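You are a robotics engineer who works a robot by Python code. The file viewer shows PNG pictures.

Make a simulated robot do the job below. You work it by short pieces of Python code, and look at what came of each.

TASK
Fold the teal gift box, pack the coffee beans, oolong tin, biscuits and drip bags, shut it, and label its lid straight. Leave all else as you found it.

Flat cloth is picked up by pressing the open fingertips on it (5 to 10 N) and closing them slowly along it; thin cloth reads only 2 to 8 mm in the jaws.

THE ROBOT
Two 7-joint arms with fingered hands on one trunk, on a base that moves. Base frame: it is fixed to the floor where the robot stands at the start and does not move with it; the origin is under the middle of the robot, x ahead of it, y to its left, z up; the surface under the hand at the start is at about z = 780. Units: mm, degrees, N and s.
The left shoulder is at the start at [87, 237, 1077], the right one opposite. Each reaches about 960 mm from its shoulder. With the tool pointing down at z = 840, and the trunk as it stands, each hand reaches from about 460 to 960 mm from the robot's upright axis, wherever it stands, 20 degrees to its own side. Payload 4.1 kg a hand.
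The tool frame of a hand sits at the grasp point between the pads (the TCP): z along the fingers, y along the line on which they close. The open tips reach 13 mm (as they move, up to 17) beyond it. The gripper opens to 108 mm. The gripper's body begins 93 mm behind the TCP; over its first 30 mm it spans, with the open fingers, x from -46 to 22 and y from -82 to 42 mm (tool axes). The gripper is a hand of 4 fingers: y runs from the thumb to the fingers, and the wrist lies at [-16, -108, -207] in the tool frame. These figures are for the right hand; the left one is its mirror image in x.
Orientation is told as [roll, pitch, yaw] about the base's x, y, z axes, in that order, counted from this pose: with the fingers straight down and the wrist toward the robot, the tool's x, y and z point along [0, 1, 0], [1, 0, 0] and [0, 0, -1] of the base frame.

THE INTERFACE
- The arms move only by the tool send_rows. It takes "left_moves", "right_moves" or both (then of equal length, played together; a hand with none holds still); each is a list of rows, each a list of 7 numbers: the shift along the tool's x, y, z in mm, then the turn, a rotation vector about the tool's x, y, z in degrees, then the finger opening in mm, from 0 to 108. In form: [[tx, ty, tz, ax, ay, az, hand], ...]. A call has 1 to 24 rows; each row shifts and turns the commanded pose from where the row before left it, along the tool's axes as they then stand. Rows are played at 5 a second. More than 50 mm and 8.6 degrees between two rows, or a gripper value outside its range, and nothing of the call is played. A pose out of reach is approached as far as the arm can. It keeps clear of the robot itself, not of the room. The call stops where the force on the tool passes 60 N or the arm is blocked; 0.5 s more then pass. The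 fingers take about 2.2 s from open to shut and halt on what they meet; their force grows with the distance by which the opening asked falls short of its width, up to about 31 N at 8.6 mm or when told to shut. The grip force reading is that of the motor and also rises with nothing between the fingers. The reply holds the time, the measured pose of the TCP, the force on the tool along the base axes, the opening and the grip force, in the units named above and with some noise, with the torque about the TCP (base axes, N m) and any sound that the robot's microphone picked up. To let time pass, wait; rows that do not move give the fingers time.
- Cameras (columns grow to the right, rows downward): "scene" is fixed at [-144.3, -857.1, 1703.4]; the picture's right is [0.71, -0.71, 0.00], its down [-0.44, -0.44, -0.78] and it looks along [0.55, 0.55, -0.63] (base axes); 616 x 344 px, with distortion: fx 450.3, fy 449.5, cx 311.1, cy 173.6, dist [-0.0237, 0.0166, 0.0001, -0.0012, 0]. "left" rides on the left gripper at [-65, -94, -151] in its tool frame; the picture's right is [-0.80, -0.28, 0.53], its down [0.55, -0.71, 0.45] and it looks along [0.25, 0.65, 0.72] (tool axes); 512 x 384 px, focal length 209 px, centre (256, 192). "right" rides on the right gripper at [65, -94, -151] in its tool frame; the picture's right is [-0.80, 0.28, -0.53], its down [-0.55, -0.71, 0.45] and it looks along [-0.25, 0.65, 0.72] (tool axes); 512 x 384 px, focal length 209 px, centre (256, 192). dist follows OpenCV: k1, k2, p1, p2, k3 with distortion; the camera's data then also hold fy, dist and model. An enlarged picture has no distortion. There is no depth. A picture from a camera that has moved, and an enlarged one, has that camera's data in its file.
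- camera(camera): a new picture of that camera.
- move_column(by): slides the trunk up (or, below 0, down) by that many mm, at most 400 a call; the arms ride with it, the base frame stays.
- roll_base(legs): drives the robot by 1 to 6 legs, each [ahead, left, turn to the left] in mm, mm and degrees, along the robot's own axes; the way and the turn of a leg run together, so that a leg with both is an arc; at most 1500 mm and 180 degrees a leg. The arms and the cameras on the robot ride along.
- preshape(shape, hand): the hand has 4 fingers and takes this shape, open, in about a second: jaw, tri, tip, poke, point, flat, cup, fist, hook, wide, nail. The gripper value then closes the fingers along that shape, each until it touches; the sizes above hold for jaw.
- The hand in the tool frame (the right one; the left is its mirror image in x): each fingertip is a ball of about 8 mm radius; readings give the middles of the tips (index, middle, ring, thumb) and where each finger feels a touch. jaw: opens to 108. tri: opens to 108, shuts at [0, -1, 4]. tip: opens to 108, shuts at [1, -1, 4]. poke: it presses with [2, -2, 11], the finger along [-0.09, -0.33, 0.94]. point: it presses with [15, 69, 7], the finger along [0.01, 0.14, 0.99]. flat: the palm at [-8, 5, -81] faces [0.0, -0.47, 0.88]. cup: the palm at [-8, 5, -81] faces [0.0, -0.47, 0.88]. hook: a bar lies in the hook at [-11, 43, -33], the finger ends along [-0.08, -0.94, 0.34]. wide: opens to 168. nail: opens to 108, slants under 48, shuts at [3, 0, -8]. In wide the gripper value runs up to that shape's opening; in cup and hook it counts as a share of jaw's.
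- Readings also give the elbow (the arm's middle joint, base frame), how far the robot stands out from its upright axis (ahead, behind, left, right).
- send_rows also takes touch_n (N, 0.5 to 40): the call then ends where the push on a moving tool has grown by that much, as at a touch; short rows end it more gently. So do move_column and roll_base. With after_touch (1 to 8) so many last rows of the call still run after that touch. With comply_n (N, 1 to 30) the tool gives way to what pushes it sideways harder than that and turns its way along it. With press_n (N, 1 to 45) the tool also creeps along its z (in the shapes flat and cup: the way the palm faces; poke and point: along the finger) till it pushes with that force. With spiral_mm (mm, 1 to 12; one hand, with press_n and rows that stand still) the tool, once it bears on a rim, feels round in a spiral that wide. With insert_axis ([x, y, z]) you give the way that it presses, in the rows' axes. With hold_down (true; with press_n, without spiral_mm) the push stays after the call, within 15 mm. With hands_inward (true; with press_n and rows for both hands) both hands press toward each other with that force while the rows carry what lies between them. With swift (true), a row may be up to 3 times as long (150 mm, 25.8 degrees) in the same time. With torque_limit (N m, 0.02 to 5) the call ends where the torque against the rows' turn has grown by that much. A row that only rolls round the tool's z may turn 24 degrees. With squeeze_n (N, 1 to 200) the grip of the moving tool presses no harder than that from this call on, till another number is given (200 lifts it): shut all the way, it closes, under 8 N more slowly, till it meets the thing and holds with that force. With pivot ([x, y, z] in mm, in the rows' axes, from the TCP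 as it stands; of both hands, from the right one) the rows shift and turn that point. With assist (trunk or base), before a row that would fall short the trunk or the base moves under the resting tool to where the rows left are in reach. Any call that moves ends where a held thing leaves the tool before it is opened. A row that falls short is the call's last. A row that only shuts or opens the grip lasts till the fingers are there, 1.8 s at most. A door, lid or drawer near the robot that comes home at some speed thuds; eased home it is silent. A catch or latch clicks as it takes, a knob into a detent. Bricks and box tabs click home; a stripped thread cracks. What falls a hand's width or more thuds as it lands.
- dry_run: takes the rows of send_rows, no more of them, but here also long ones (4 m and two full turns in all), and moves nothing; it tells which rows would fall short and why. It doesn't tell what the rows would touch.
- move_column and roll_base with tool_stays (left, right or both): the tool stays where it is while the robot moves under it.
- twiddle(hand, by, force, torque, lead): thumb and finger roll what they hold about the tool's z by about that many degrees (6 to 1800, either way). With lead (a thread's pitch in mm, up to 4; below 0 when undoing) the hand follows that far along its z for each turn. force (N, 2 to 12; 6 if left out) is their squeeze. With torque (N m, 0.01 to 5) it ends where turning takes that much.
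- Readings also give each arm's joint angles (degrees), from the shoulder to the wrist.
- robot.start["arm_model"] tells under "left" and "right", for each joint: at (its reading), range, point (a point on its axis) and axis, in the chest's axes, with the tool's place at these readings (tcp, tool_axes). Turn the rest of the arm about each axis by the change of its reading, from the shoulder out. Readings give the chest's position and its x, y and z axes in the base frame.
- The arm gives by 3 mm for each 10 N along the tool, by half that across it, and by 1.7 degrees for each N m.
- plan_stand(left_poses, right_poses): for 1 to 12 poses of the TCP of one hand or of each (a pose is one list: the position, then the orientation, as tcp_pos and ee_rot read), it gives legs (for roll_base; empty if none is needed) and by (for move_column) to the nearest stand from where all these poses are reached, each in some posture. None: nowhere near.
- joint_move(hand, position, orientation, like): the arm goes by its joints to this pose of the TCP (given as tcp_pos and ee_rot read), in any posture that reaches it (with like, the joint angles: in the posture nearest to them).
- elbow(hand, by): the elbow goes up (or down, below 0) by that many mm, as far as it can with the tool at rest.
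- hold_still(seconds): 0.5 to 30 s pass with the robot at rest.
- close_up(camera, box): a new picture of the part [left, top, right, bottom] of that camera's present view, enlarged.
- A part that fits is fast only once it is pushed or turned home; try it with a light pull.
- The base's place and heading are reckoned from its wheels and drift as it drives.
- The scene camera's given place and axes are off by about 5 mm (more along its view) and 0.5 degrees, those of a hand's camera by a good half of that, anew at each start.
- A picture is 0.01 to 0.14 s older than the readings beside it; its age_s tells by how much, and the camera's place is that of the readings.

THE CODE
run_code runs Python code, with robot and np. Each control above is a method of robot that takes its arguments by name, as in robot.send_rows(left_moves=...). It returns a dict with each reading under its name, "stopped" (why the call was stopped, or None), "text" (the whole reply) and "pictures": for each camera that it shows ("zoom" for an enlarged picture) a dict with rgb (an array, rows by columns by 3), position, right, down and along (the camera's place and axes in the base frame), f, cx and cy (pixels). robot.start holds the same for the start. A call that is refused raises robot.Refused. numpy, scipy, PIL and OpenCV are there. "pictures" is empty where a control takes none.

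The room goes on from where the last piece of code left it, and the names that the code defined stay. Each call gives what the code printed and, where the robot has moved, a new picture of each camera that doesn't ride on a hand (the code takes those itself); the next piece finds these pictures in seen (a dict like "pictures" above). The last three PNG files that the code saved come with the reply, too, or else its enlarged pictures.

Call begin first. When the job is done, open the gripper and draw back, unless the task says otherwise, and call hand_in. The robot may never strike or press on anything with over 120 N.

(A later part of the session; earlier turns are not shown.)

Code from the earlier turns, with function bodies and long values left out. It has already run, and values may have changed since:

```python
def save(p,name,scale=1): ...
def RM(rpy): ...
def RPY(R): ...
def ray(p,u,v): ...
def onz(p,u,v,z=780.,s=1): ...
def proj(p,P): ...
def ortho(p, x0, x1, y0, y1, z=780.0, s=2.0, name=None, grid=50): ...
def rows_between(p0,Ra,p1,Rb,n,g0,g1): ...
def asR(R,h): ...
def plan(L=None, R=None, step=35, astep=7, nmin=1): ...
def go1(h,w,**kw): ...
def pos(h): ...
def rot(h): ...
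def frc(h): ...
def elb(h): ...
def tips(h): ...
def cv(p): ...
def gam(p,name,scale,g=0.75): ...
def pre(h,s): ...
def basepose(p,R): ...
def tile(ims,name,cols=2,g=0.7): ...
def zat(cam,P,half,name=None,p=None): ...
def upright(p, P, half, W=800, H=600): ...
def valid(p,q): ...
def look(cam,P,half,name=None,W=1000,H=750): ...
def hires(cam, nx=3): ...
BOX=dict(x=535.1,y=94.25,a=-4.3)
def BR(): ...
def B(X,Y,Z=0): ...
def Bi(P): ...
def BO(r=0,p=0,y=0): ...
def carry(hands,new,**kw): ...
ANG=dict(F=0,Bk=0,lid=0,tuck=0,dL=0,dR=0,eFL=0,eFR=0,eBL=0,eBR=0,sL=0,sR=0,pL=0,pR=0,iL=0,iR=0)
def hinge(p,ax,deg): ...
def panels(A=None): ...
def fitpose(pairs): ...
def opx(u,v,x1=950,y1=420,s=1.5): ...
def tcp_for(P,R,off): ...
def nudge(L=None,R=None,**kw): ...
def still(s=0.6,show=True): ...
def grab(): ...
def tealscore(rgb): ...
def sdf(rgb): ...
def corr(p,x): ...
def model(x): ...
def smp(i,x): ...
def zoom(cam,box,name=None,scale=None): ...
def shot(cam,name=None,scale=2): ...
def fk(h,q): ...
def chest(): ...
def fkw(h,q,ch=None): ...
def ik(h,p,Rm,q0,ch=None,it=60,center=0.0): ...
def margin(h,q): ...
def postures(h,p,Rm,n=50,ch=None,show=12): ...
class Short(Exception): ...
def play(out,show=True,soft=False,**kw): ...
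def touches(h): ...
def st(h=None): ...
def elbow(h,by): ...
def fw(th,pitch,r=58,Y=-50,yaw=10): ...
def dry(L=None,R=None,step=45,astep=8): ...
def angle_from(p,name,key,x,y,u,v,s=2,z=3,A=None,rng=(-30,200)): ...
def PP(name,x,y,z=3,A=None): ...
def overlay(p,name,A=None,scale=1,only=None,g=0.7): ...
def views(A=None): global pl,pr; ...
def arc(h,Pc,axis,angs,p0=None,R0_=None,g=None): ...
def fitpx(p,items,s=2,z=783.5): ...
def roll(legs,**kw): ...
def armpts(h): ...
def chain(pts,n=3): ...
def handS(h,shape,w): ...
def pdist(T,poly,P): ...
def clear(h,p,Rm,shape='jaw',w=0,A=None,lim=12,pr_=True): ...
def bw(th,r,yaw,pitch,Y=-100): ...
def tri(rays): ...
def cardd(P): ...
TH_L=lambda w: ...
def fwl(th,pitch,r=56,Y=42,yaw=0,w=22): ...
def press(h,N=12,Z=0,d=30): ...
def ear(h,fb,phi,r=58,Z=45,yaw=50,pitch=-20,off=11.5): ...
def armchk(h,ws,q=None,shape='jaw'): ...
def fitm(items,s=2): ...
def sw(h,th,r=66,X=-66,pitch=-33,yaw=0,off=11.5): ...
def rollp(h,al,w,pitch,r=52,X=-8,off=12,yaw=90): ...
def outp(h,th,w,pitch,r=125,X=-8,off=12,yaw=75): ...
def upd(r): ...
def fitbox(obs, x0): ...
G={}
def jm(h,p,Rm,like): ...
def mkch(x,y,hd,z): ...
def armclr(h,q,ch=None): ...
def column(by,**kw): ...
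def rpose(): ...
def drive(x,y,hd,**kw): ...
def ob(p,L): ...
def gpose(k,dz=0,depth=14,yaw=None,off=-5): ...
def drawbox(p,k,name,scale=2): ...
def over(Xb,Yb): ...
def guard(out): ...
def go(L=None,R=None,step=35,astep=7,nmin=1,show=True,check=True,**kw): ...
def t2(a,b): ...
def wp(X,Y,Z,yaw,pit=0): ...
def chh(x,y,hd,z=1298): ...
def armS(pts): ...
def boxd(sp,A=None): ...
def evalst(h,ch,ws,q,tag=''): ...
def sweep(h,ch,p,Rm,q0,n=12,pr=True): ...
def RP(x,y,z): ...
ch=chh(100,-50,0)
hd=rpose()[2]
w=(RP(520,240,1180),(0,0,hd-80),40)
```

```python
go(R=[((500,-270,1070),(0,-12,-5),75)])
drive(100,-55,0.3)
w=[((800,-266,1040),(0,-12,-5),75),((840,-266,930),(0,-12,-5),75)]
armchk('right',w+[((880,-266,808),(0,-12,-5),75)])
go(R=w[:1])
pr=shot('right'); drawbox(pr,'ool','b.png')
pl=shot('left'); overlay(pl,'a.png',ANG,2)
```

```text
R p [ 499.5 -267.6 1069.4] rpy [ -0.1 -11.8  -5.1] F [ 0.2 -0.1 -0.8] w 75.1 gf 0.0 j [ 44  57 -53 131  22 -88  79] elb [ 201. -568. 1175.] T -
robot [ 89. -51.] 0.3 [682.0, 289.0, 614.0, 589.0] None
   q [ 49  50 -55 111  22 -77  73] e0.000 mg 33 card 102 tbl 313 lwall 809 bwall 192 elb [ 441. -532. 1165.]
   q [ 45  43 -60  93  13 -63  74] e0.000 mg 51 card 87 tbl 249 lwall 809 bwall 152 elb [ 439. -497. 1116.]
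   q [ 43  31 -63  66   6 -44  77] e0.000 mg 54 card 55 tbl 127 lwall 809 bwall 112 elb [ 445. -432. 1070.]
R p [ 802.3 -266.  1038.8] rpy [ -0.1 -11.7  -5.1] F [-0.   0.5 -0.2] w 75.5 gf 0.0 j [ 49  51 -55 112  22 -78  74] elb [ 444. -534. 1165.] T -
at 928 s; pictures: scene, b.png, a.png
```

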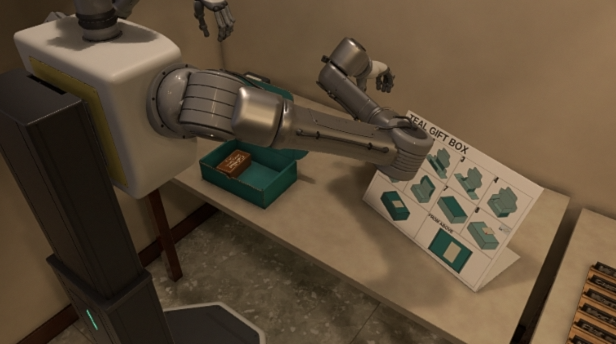

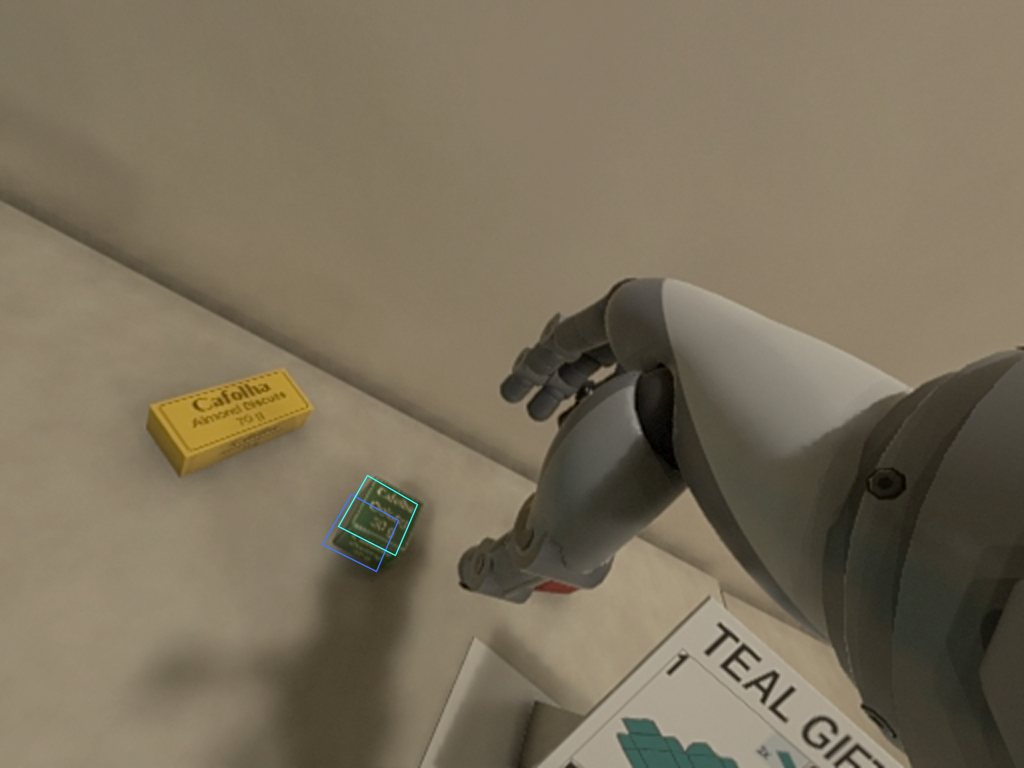

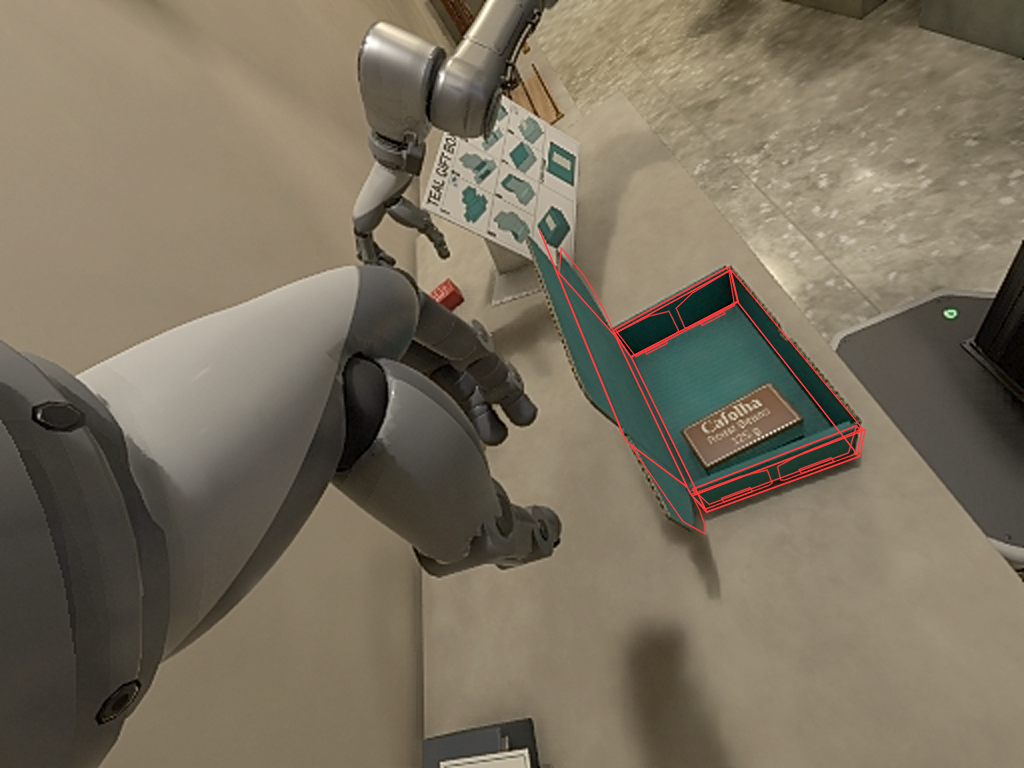

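```python
go(R=[((860,-272,920),(0,-12,-5),75)])
z2=look('right',[879,-277,810],70,'b.png')
```

```text
R p [ 861.5 -271.1  920.7] rpy [  0.  -11.7  -5. ] F [-0.2 -0.7 -0.5] w 75.5 gf 0.0 j [ 45  42 -59  89  14 -60  72] elb [ 447. -491. 1115.] T -
at 929 s; pictures: scene, b.png
```

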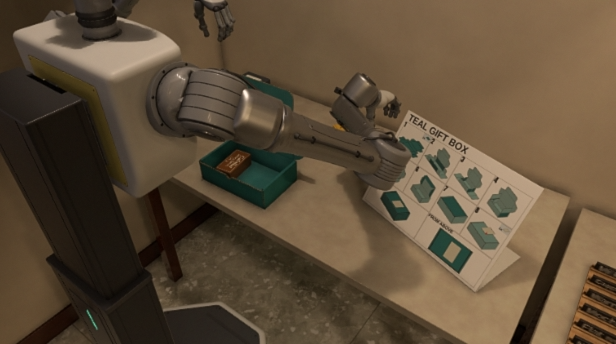

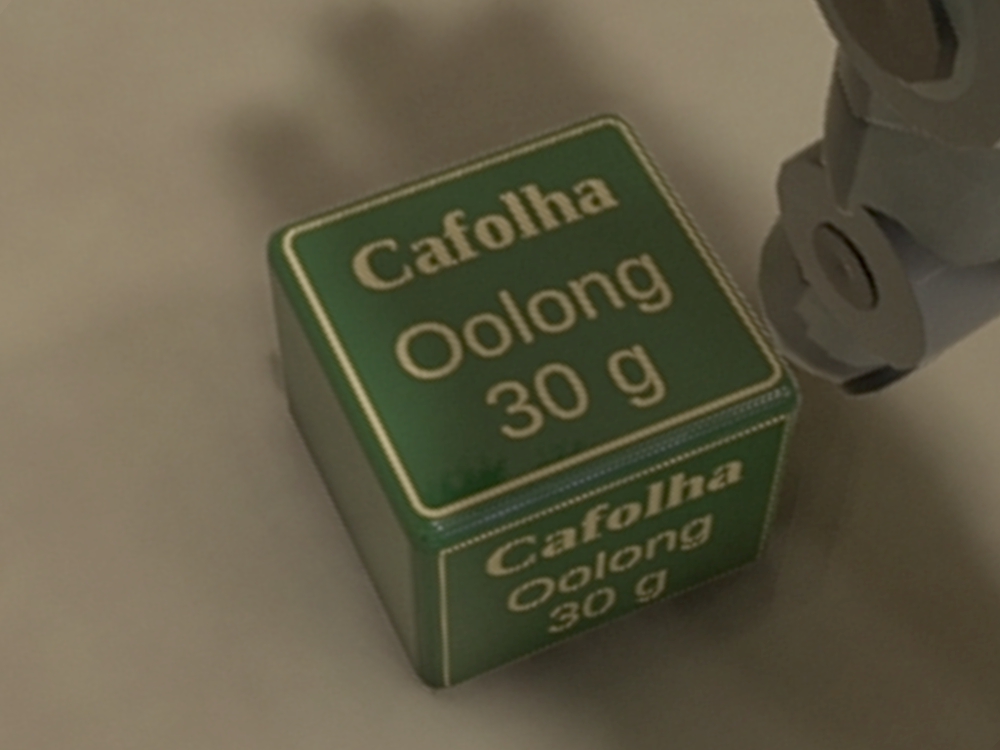

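```python
obs=[(z2,1,c,u,v) for c,u,v in [((1,1,1),262,226),((1,-1,1),622,103),((-1,-1,1),806,385),((-1,1,1),420,545),((-1,1,0),432,697),((-1,-1,0),764,564),((1,1,0),287,404)]]
x=fitbox(obs,G['ool'])
```

```text
[ 877.6 -280.2   -5.1   54.5   54.5   45.7] rms 0.4
at 929 s; pictures: none, as the robot has not moved
```

```python
G['ool']=[877.6,-280.2,-5.1,54.5,54.5,43]
Rm=RM([0,-12,-5.1]); pg=np.array([877.6,-280.2,811])+Rm[:,0]*7-[0.7,0,0]
armchk('right',[(pg,Rm)])
go(R=[(pg+[0,0,50],Rm,75)])
go(R=[(pg,Rm,75)],step=8,touch_n=4)
go(R=[(pg,Rm,0)],nmin=1,squeeze_n=10); still(0.6)
go(R=[(pg+[0,0,40],Rm,0)],step=10); still(0.5)
z2=look('right',pg+[0,0,35],80,'b.png')
```

```text
q [ 42  32 -62  68   5 -45  76] e0.000 mg 55 card 51 tbl 130 lwall 816 bwall 114 elb [ 442. -440. 1069.]
R p [ 878.5 -273.1  859.5] rpy [  0.  -12.5  -5. ] F [ 0.7  1.  -0.7] w 75.5 gf 0.0 j [ 44  37 -61  78   9 -52  74] elb [ 445. -465. 1090.] T -
R p [ 874.9 -272.8  811.6] rpy [  0.4 -12.1  -5.1] F [-0.4 -1.1  0.1] w 75.5 gf 0.0 j [ 42  33 -62  70   5 -46  77] elb [ 437. -446. 1072.] T -
R p [ 878.5 -273.6  811.5] rpy [ -0.2 -11.9  -5.5] F [ 0.1 -0.2  0.4] w 59.4 gf 0.1 j [ 42  33 -62  69   6 -46  76] elb [ 439. -446. 1072.] T -
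L p [ 612.6  184.6 1180. ] rpy [  0.2   0.4 -80.1] F [ 0.5 -0.2  0.1] w 39.4 gf 0.0 j [ 42  57  -8 124 102 -94 -15] elb [ 392.  475. 1190.] T -
R p [ 878.4 -273.5  811.5] rpy [ -0.2 -11.9  -5.4] F [-1.4  0.4  0.6] w 52.4 gf 10.5 j [ 42  33 -62  69   6 -46  76] elb [ 439. -446. 1072.] T  [[9.2, 28.3, 3.3], [-10.2, 26.5, 4.2], [-28.3, 27.3, 0.0], [-3.7, -29.8, 4.3]]
R p [ 877.4 -273.8  851.2] rpy [ -0.4 -11.9  -4.8] F [ 0.   0.1 -0.9] w 51.5 gf 9.2 j [ 43  36 -61  76   9 -51  74] elb [ 443. -460. 1089.] T  [[9.0, 26.5, 3.5], [-9.5, 26.7, 3.2], [-27.7, 27.0, -0.4], [-3.8, -30.3, 3.7]]
L p [ 612.7  184.5 1180.1] rpy [  0.2   0.4 -80.1] F [ 0.1 -0.3  0. ] w 39.4 gf 0.1 j [ 42  57  -8 124 102 -94 -15] elb [ 392.  475. 1190.] T -
R p [ 877.3 -273.7  851.1] rpy [ -0.4 -11.8  -4.8] F [ 0.2 -0.2 -1.1] w 51.4 gf 9.8 j [ 43  36 -61  76   9 -51  74] elb [ 445. -460. 1088.] T  [[9.6, 26.7, 3.0], [-10.0, 26.5, 3.3], [-27.7, 27.7, -0.9], [-4.6, -30.9, 4.0]]
at 936 s; pictures: scene, b.png
```

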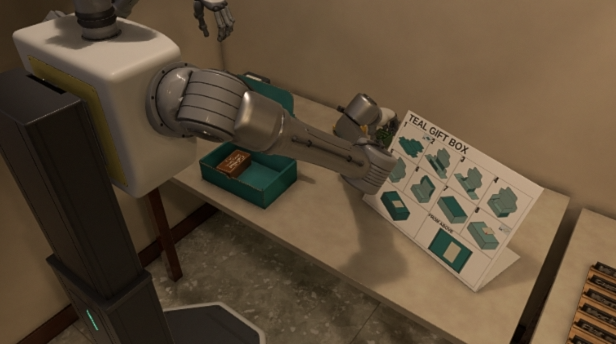

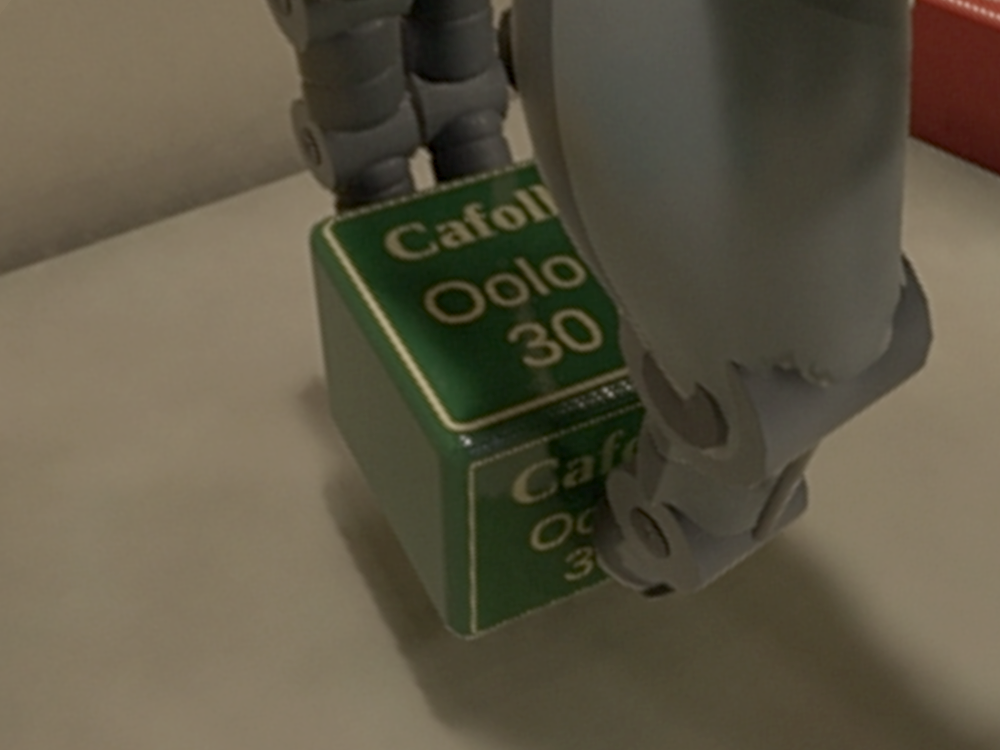

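```python
go(R=[((850,-272,950),(0,-12,-5),0),((790,-270,1075),(0,-12,-5),0)])
drive(-90,-51,0.3)
w=[((480,-240,1075),(0,-12,0),0),(B(-15,-10,200),BO(0,-12,0),0),(B(0,-5,110),BO(0,-12,0),0)]
armchk('right',w+[(B(5,15,34),BO(0,-12,0))])
go(L=[((590,200,1180),(0,0,-80),40)])
go(R=w)
views(ANG)
```

```text
R p [ 790.  -271.8 1076. ] rpy [  0.4 -12.1  -5. ] F [-0.4  0.3 -0.5] w 51.2 gf 9.7 j [ 50  54 -53 117  25 -81  74] elb [ 440. -543. 1183.] T  [[9.0, 26.7, 2.8], [-9.2, 27.1, 3.3], [-27.7, 27.4, -1.3], [-4.2, -29.6, 4.2]]
robot [-80. -56.] 0.3 [759.0, 289.0, 614.0, 566.0] None
   q [ 43  57 -55 140  20 -92  80] e0.000 mg 4 card 275 tbl 394 lwall 794 bwall 511 elb [ 231. -569. 1167.]
   q [ 51  23 -73 116   6 -97  86] e0.000 mg 18 card 353 tbl 234 lwall 577 bwall 499 elb [ 310. -369. 1086.]
   q [ 47  22 -79 103  -1 -86  90] e0.000 mg 29 card 352 tbl 209 lwall 571 bwall 485 elb [ 288. -365. 1058.]
   q [ 44  17 -83  90  -5 -77  94] e0.000 mg 38 card 353 tbl 133 lwall 551 bwall 481 elb [ 272. -337. 1034.]
L p [ 587.   200.1 1180.6] rpy [  0.2  -0.2 -80.3] F [ 0.5 -0.5  0.7] w 39.4 gf 0.2 j [ 58  49 -19  92  95 -97 -33] elb [ 299.  410. 1220.] T -
R p [507.6  -9.  889.2] rpy [ -0.1 -12.1   2.7] F [-0.   0.4 -1.3] w 51.1 gf 10.6 j [ 47  22 -79 104  -1 -86  90] elb [ 287. -367. 1057.] T  [[9.6, 26.7, 2.9], [-10.2, 27.0, 2.3], [-28.8, 27.1, -0.6], [-4.6, -30.3, 4.3]]
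at 945 s; pictures: scene, a.png, b.png
```

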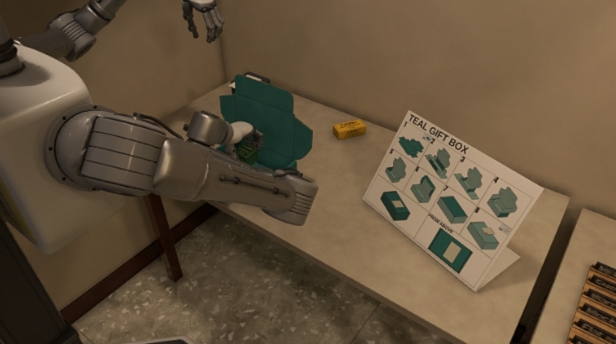

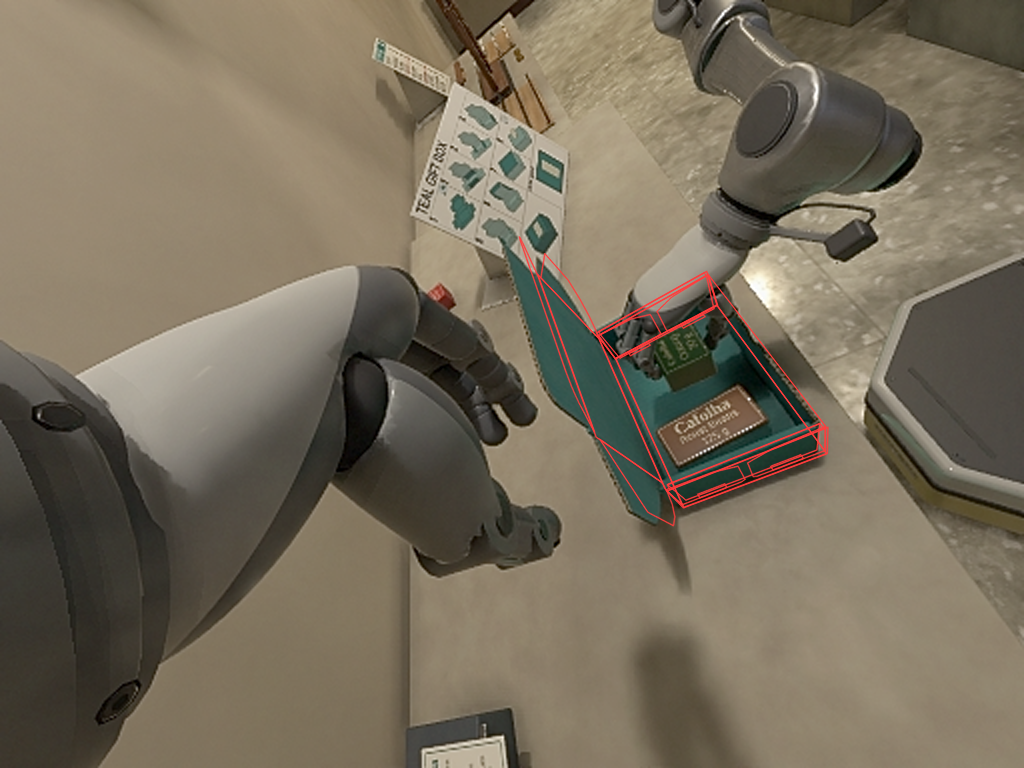

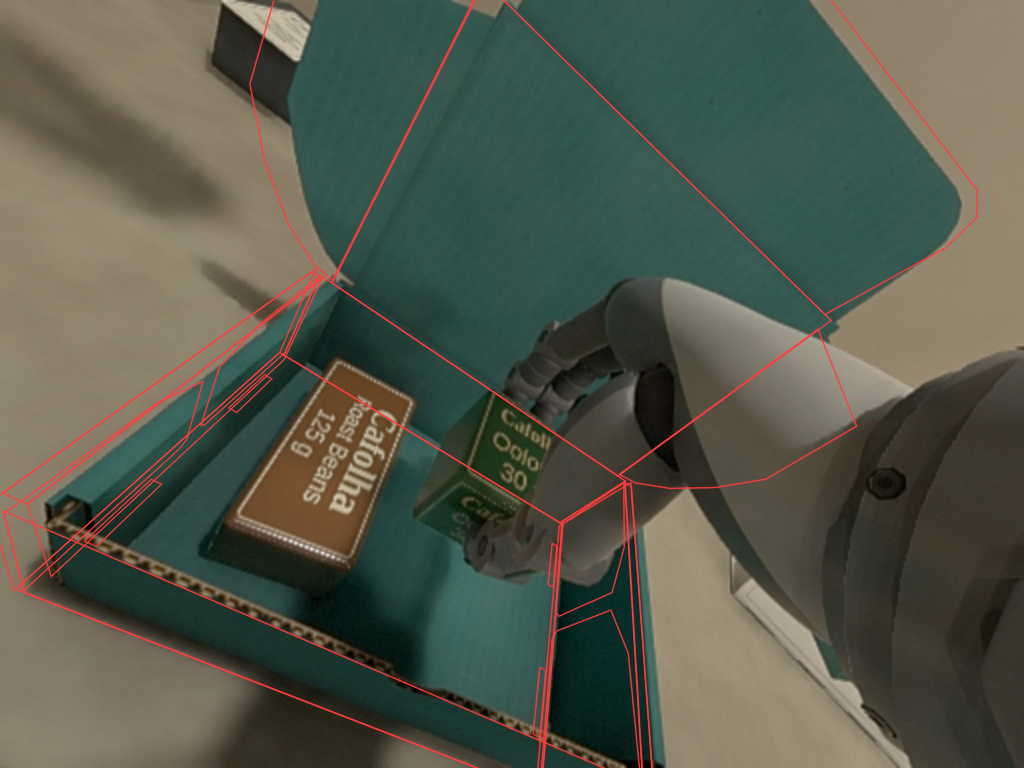

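```python
z1=look('left',B(0,0,50),190,'a.png')
z2=look('right',B(-10,50,50),150,'b.png')
```

```text
at 945 s; pictures: a.png, b.png
```

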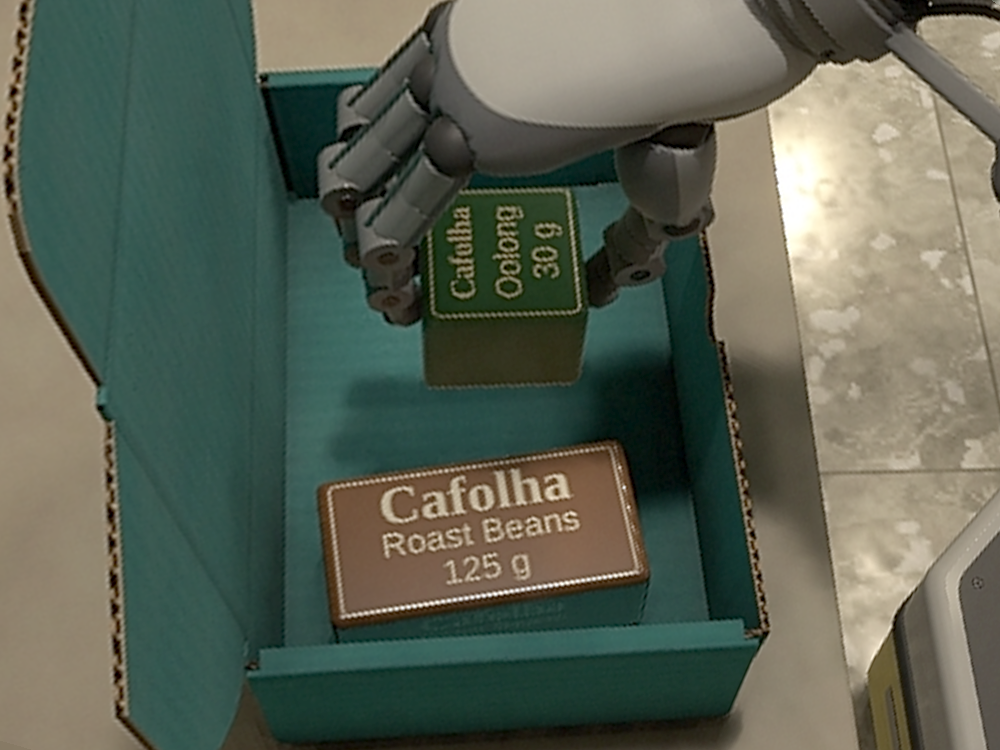

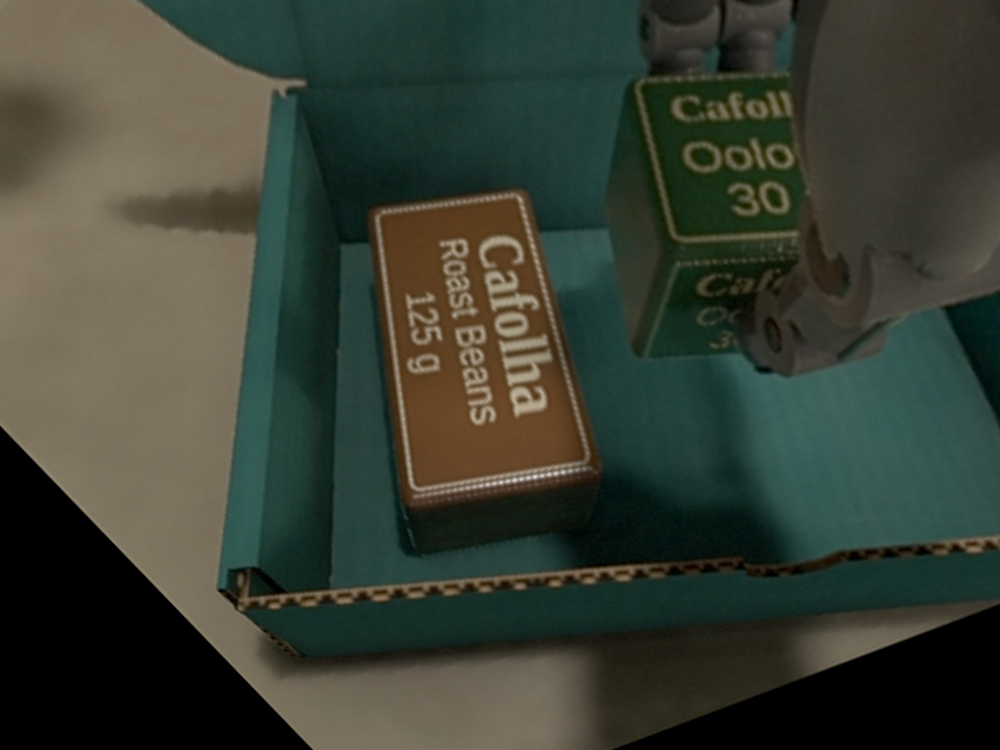

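```python
for n,a,b in [('BR',(315,484),(527,188)),('FR',(621,438),(603,470)),('FL',(653,580),(404,505)),('BL',(332,630),(366,207)),('wallF',(744,620),(260,568)),('wallB',(260,649),(296,97)),('frontL',(767,634),(240,606)),('notchL',(722,342),(746,562)),('oolFL',(589,318),(668,255)),('oolBL',(423,319),(628,78)),('oolFLbot',(579,385),(640,360))]:
    P,e=t2(a,b); print(n,Bi(P).round(1),e)
print([Bi(onz(z1,u,v,784)).round(1) for u,v in [(287,199),(283,640),(620,184)]],[Bi(onz(z1,u,v,859)).round(1) for u,v in [(268,86),(375,84),(260,649),(744,620)]])
print([Bi(onz(z2,u,v,784)).round(1) for u,v in [(340,244),(608,229),(331,585),(998,418),(945,310)]])
```

```text
BR [72.1 35.2 42.5] [2.4, 2.4]
FR [-42.6  25.1  45.1] [2.3, 2.3]
FL [-47.8  81.9  42.5] [2.4, 2.4]
BL [66.6 93.4 43.4] [2.2, 2.2]
wallF [-72.5 111.2  73.1] [1.6, 1.6]
wallB [ 86.8 111.4  76.2] [1.6, 1.6]
frontL [-80.  115.7  70.4] [1.5, 1.5]
notchL [-80.5   1.8  73.2] [2.8, 2.8]
oolFL [-28.   18.1 120.7] [2.3, 2.3]
oolBL [ 27.2  16.8 122.8] [1.7, 1.7]
oolFLbot [-26.1  17.2  75.7] [3.3, 3.3]
[array([  86.7, -122.7,    4. ]), array([87.5, 83.2,  4. ]), array([ -61.7, -121.2,    4. ])] [array([  85.3, -123.2,   79. ]), array([  42.4, -121.4,   79. ]), array([ 85.6, 113.9,  79. ]), array([-72.6, 114.4,  79. ])]
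[array([ 87.1, 108.5,   4. ]), array([86.1, -3.5,  4. ]), array([-55.3, 107.6,   4. ]), array([ -14.7, -128.7,    4. ]), array([  33.4, -128.4,    4. ])]
at 945 s; pictures: none, as the robot has not moved
```

```python
BOX.update(x=508.9,y=-13.4,a=2.7); ANG['lid']=-9
Ro=BO(0,-12,0)
go(R=[(B(0,-3,60),Ro,0)],step=15)
r=go(R=[(B(0,-3,28),Ro,0)],step=3,touch_n=3)
zf=Bi(pos('right'))[2]; print('floor at TCP Z',zf)
go(R=[(B(0,-3,zf+4),Ro,0)])
go(R=[(B(0,21,zf+4),Ro,0)],step=3,touch_n=4)
print(Bi(pos('right')))
z1=look('left',B(0,0,50),190,'a.png')
z2=look('right',B(-10,50,50),150,'b.png')
```

```text
R p [508.6 -16.6 840.6] rpy [ -0.1 -12.1   2.7] F [ 0.2 -0.7 -1. ] w 50.7 gf 10.3 j [ 44  21 -81  98  -4 -80  92] elb [ 275. -368. 1041.] T  [[8.7, 26.5, 3.3], [-9.0, 27.3, 3.2], [-27.5, 26.7, -1.2], [-3.1, -29.4, 4.0]]
R p [507.6 -16.2 814.7] rpy [ -0.1 -12.1   2.7] F [-0.3 -0.1 -0.6] w 50.9 gf 10.8 j [ 42  20 -82  94  -6 -77  93] elb [ 264. -363. 1031.] T  [[9.4, 26.6, 2.8], [-8.8, 27.0, 3.7], [-27.2, 26.3, -0.4], [-2.8, -29.5, 4.0]]
  STOPPED: stopped in row 11 (right hand): the force on the tool changed by as mu
floor at TCP Z 34.700000000000045
R p [508.2 -15.5 820.1] rpy [  0.4 -11.6   2.6] F [ 0.4  0.1 -0.5] w 50.5 gf 9.7 j [ 42  20 -81  95  -6 -77  93] elb [ 266. -364. 1035.] T  [[8.2, 26.8, 3.0], [-9.2, 27.4, 4.7], [-27.2, 26.8, -1.1], [-3.5, -29.5, 3.8]]
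R p [508.9   7.1 816.8] rpy [ -0.1 -11.8   3.2] F [-1.   0.3 -0.2] w 50.5 gf 10.1 j [ 43  17 -82  92  -6 -78  92] elb [ 264. -340. 1029.] T  [[8.8, 26.9, 3.5], [-9.5, 26.6, 4.3], [-27.0, 26.7, -1.3], [-3.5, -30.1, 3.6]]
[ 1.01 20.5  36.8 ]
at 953 s; pictures: scene, a.png, b.png
```

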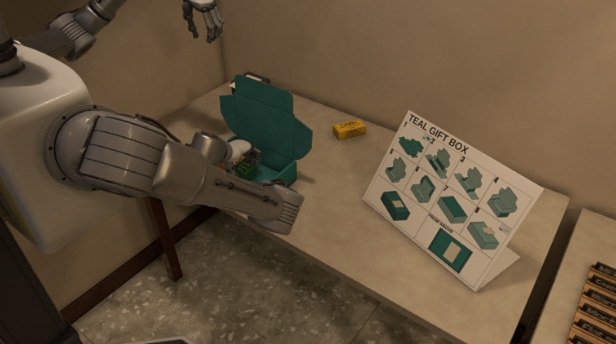

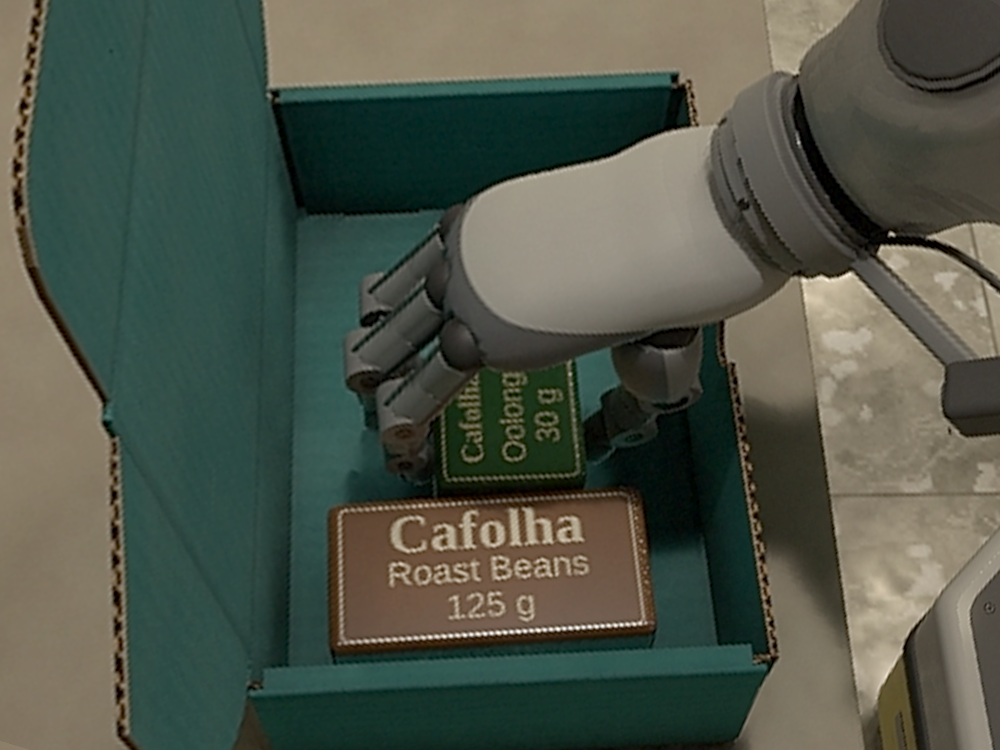

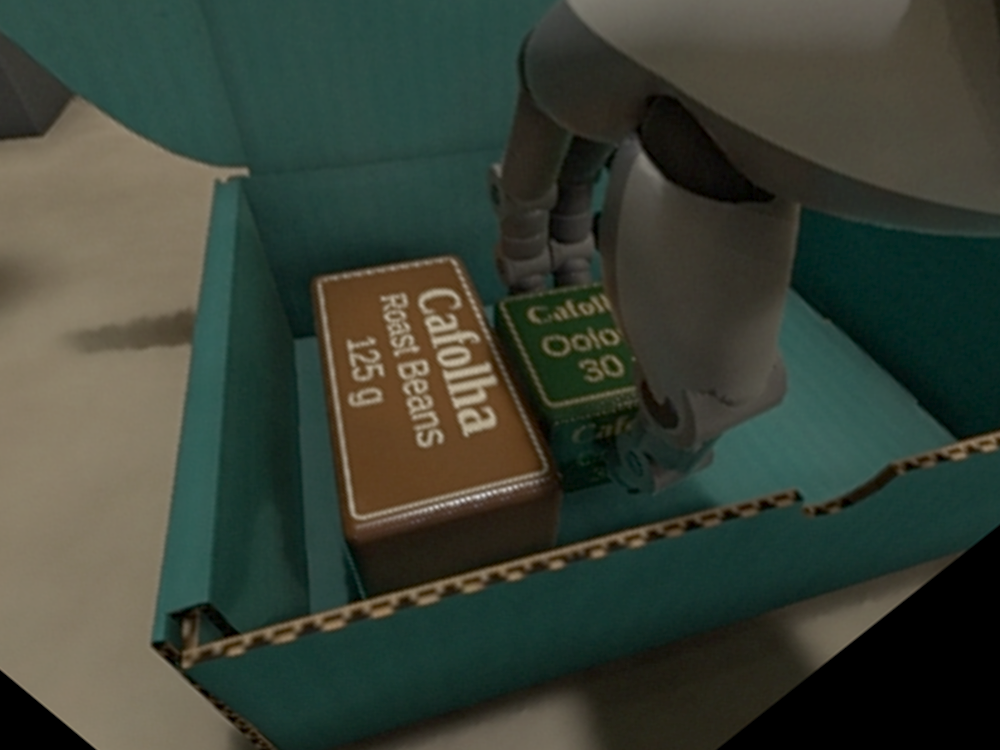

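```python
for n,a,b in [('BR',(327,507),(460,253)),('FR',(641,487),(562,483)),('FL',(659,637),(345,540)),('BL',(329,656),(310,277)),('wallF',(751,645),(210,601)),('wallB',(262,669),(240,182))]:
    P,e=t2(a,b); print(n,Bi(P).round(1),e)
print([Bi(onz(z2,u,v,784)).round(1) for u,v in [(295,338),(309,612),(790,287),(958,440),(490,306)]],[Bi(onz(z2,u,v,826)).round(1) for u,v in [(310,277),(345,540),(460,253),(562,483)]])
```

```text
BR [66.2 46.7 43.9] [2.3, 2.3]
FR [-49.3  45.7  44.9] [1.6, 1.6]
FL [-49.4 102.6  41.8] [2.3, 2.3]
BL [ 65.5 104.7  44.1] [1.9, 1.9]
wallF [-75.3 120.6  75.1] [1.1, 1.1]
wallB [ 83.8 120.6  76. ] [1.3, 1.3]
[array([ 83.1, 117.6,   4. ]), array([-44.4, 117.7,   4. ]), array([  56.1, -116.3,    4. ]), array([ -44.3, -116.7,    4. ]), array([81.7, 28.7,  4. ])] [array([ 64.2, 102.8,  46. ]), array([-50.5, 100.3,  46. ]), array([64.8, 45. , 46. ]), array([-49.3,  44.4,  46. ])]
at 953 s; pictures: none, as the robot has not moved
```

```python
go(R=[(B(2,19,zf+3),Ro,0)],show=False)
go(R=[(B(27,19,zf+3),Ro,0)],step=3,touch_n=2.5)
go(R=[(B(27,19,zf-0.5),Ro,0)],step=2,show=False); still(0.4,False)
go(R=[(B(27,19,zf-0.5),Ro,59)]); still(0.6)
go(R=[(B(26,19,zf+30),Ro,59),(B(10,15,zf+80),Ro,59)],step=10)
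z1=look('left',B(0,0,50),190,'a.png')
z2=look('right',B(10,30,50),150,'b.png')
```

```text
R p [533.8   7.3 818. ] rpy [ -0.  -12.2   2.1] F [-0.8 -0.4 -1. ] w 51.5 gf 10.0 j [ 45  16 -81  88  -4 -75  93] elb [ 274. -335. 1038.] T  [[9.2, 26.4, 2.5], [-9.6, 27.1, 3.1], [-26.9, 27.2, -0.8], [-4.1, -29.9, 3.7]]
Traceback (most recent call last):
  File "code128", line 3, in <module>
    go(R=[(B(27,19,zf-0.5),Ro,0)],step=2,show=False); still(0.4,False)
                                                      ~~~~~^^^^^^^^^^^
  File "code18", line 6, in still
    r=upd(robot.hold_still(seconds=s))
          ~~~~~~~~~~~~~~~~^^^^^^^^^^^
Refused: 0.4 is not a number from 0.5 to 30
at 957 s; pictures: scene
```

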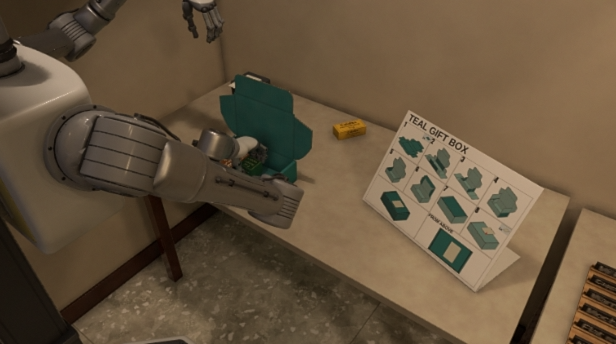

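```python
st('right')
go(R=[(B(27,19,zf-0.5),Ro,60)]); still(0.6)
go(R=[(B(26,19,zf+30),Ro,60),(B(10,15,zf+80),Ro,60)],step=10)
z1=look('left',B(0,0,50),190,'a.png')
z2=look('right',B(10,30,50),150,'b.png')
```

```text
R p [537.3   5.  816. ] rpy [ -0.  -12.    2.8] F [ 0.1 -0.2  2. ] w 51.5 gf 10.0 j [ 45  16 -81  87  -4 -74  92] elb [ 279. -336. 1039.] T  [[8.6, 27.5, 3.6], [-9.9, 27.5, 3.0], [-26.6, 27.1, -1.3], [-2.1, -30.0, 3.9]]
R p [532.7   8.3 812.5] rpy [ -0.1 -11.9   2.8] F [-0.3 -0.2  0.7] w 55.4 gf 0.2 j [ 44  16 -81  87  -4 -74  92] elb [ 274. -335. 1037.] T  [[9.3, 27.3, 3.1], -, -, [-4.0, -30.4, 4.4]]
L p [ 587.5  200.  1180.5] rpy [  0.3  -0.2 -80.3] F [-0.8  0.3  0.1] w 39.4 gf 0.1 j [ 58  49 -19  92  95 -97 -33] elb [ 297.  414. 1220.] T -
R p [532.6   8.5 812.4] rpy [ -0.1 -11.9   2.8] F [-0.6 -0.5 -0.8] w 59.7 gf 0.0 j [ 44  16 -81  87  -5 -74  92] elb [ 274. -335. 1037.] T -
R p [519.6   0.4 894.1] rpy [ -0.  -12.    2.8] F [-0.2 -0.7  0.4] w 59.5 gf 0.0 j [ 47  20 -77 101   0 -85  88] elb [ 288. -351. 1060.] T -
at 961 s; pictures: scene, a.png, b.png
```

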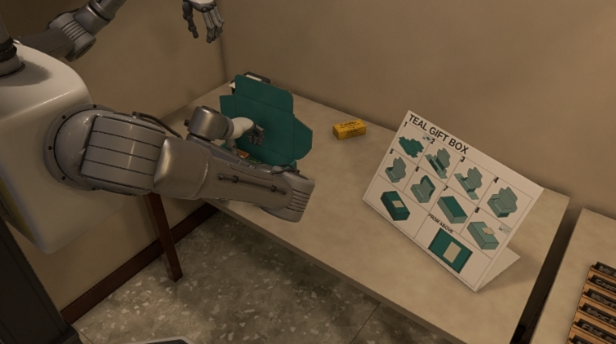

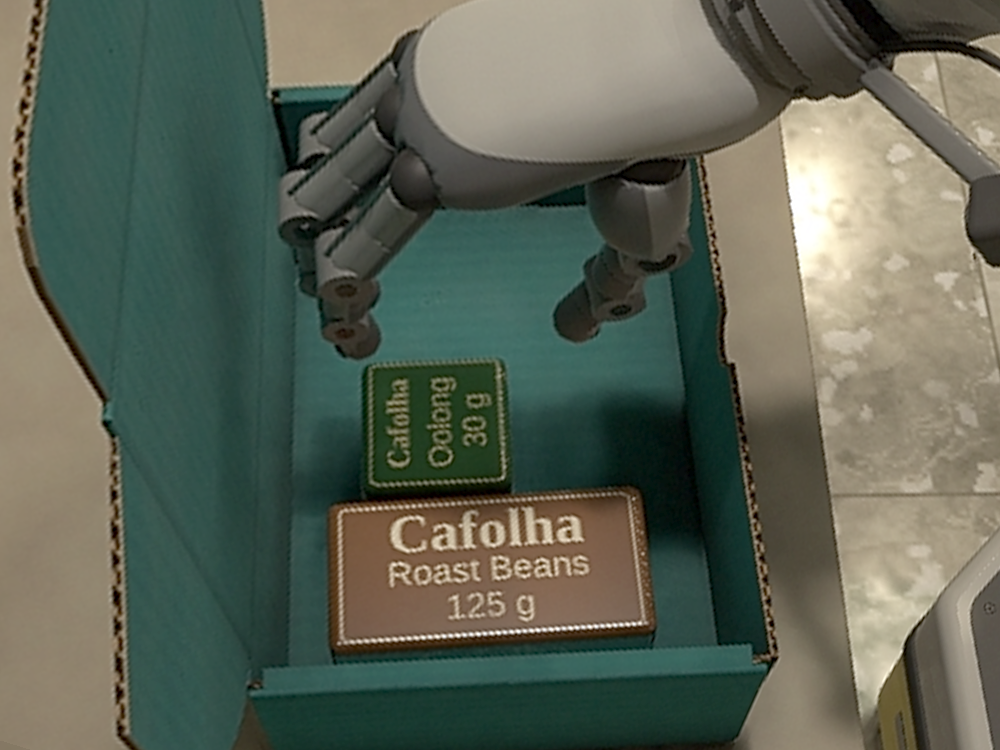

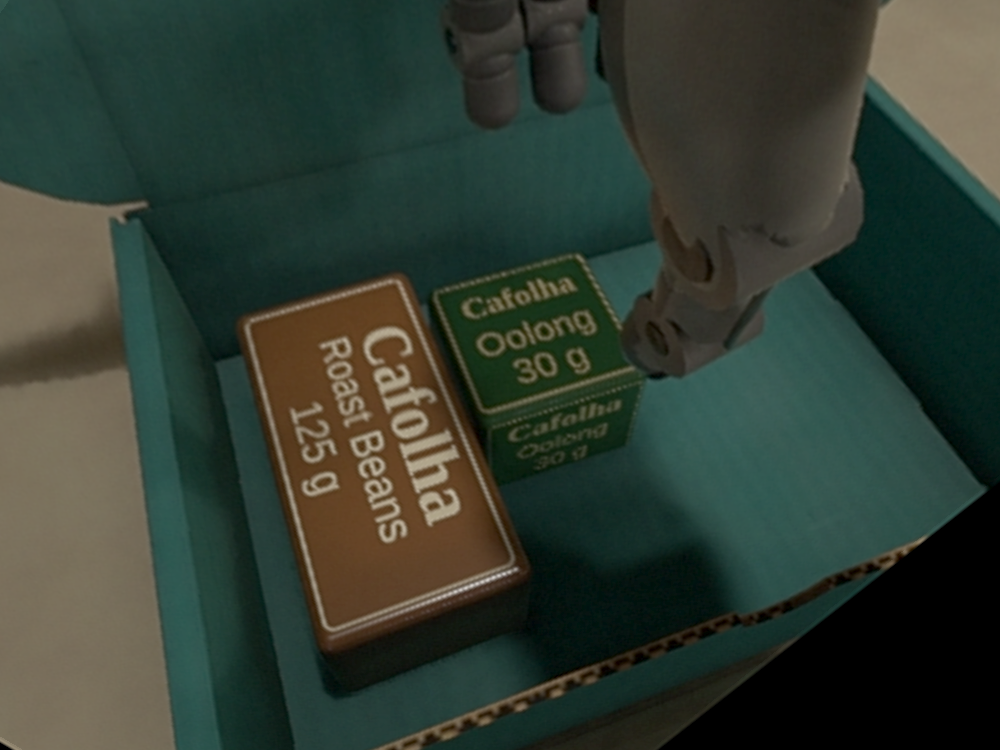

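```python
Rp=BO(0,-4,0)
for X in (-86,-60):
    clear('right',B(X,21,31),Rp,'jaw',108,ANG,lim=25)
armchk('right',[(B(-86,21,110),Rp),(B(-86,21,31),Rp)])
go(R=[(B(-20,18,125),Rp,108),(B(-86,21,115),Rp,108)],step=20); still(0.5,False)
print(Bi(np.array(tips('right'))).round(1))
r=go(R=[(B(-86,21,31),Rp,108)],step=5,touch_n=3)
z1=look('left',B(0,0,50),190,'a.png')
```

```text
clr r idx/table:23 idx/base:20 mid/table:23 mid/base:20 ring/base:24
  clr r idx/table:23 idx/base:20 mid/table:23 mid/base:20 ring/base:24 thb/table:16
   q [ 42  19 -78 113   3 -97  89] e0.000 mg 18 card 371 tbl 222 lwall 556 bwall 562 elb [ 268. -350. 1034.]
   q [ 39  18 -83 102  -2 -87  92] e0.000 mg 28 card 381 tbl 143 lwall 556 bwall 562 elb [ 246. -352. 1014.]
R p [420.8   4.7 895.8] rpy [-0.1 -4.1  2.8] F [ 0.2 -0.5 -0.5] w 106.1 gf 0.0 j [ 43  19 -79 114   3 -98  89] elb [ 267. -353. 1035.] T -
[[ -28.1   31.8  115.6]
 [ -26.4   12.3  115.8]
 [ -25.5   -5.   119. ]
 [-148.    15.   109.7]]
R p [423.3   3.2 811.4] rpy [ 0.1 -3.8  2.4] F [-0.5  0.2  0.2] w 106.1 gf 0.1 j [ 39  18 -83 103  -2 -88  93] elb [ 243. -355. 1017.] T -
at 967 s; pictures: scene, a.png
```

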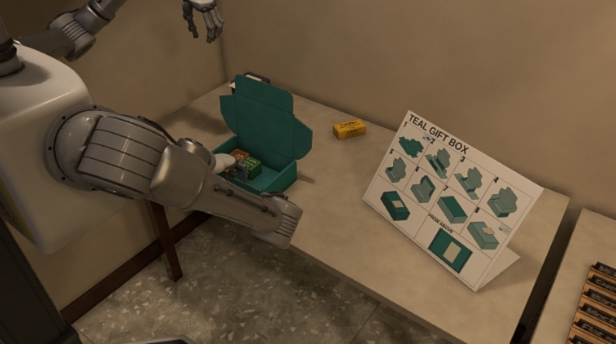

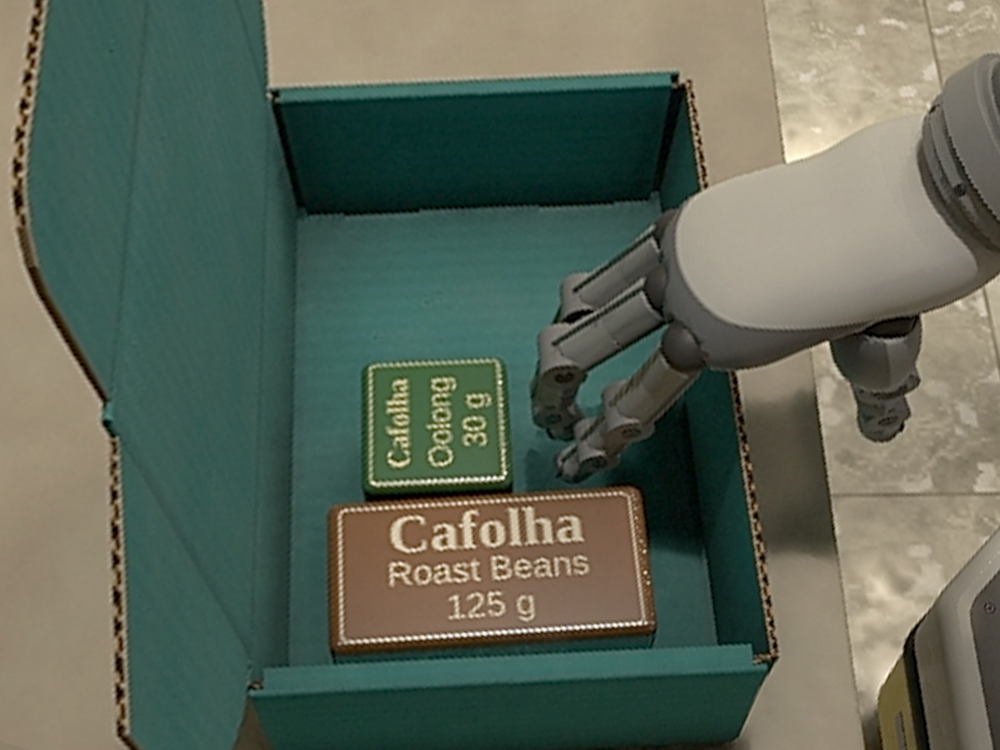

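```python
r=go(R=[(B(-54,21,31),Rp,108)],step=3,touch_n=2.5)
z1=look('left',B(0,0,50),190,'a.png')
go(R=[(B(-64,20,33),Rp,108),(B(-64,20,120),Rp,108)],step=15)
z2=look('right',B(10,30,50),150,'b.png')
```

```text
R p [453.1   4.1 811.3] rpy [ 0.1 -3.8  2.4] F [-0.3 -0.5  0.5] w 106.1 gf 0.1 j [ 41  18 -82 100   1 -84  92] elb [ 259. -348. 1024.] T -
R p [443.5   3.2 900. ] rpy [-0.1 -4.4  2.8] F [ 0.3 -0.3 -0.5] w 106.1 gf 0.1 j [ 45  19 -78 112   5 -96  89] elb [ 279. -347. 1047.] T -
at 972 s; pictures: scene, a.png, b.png
```

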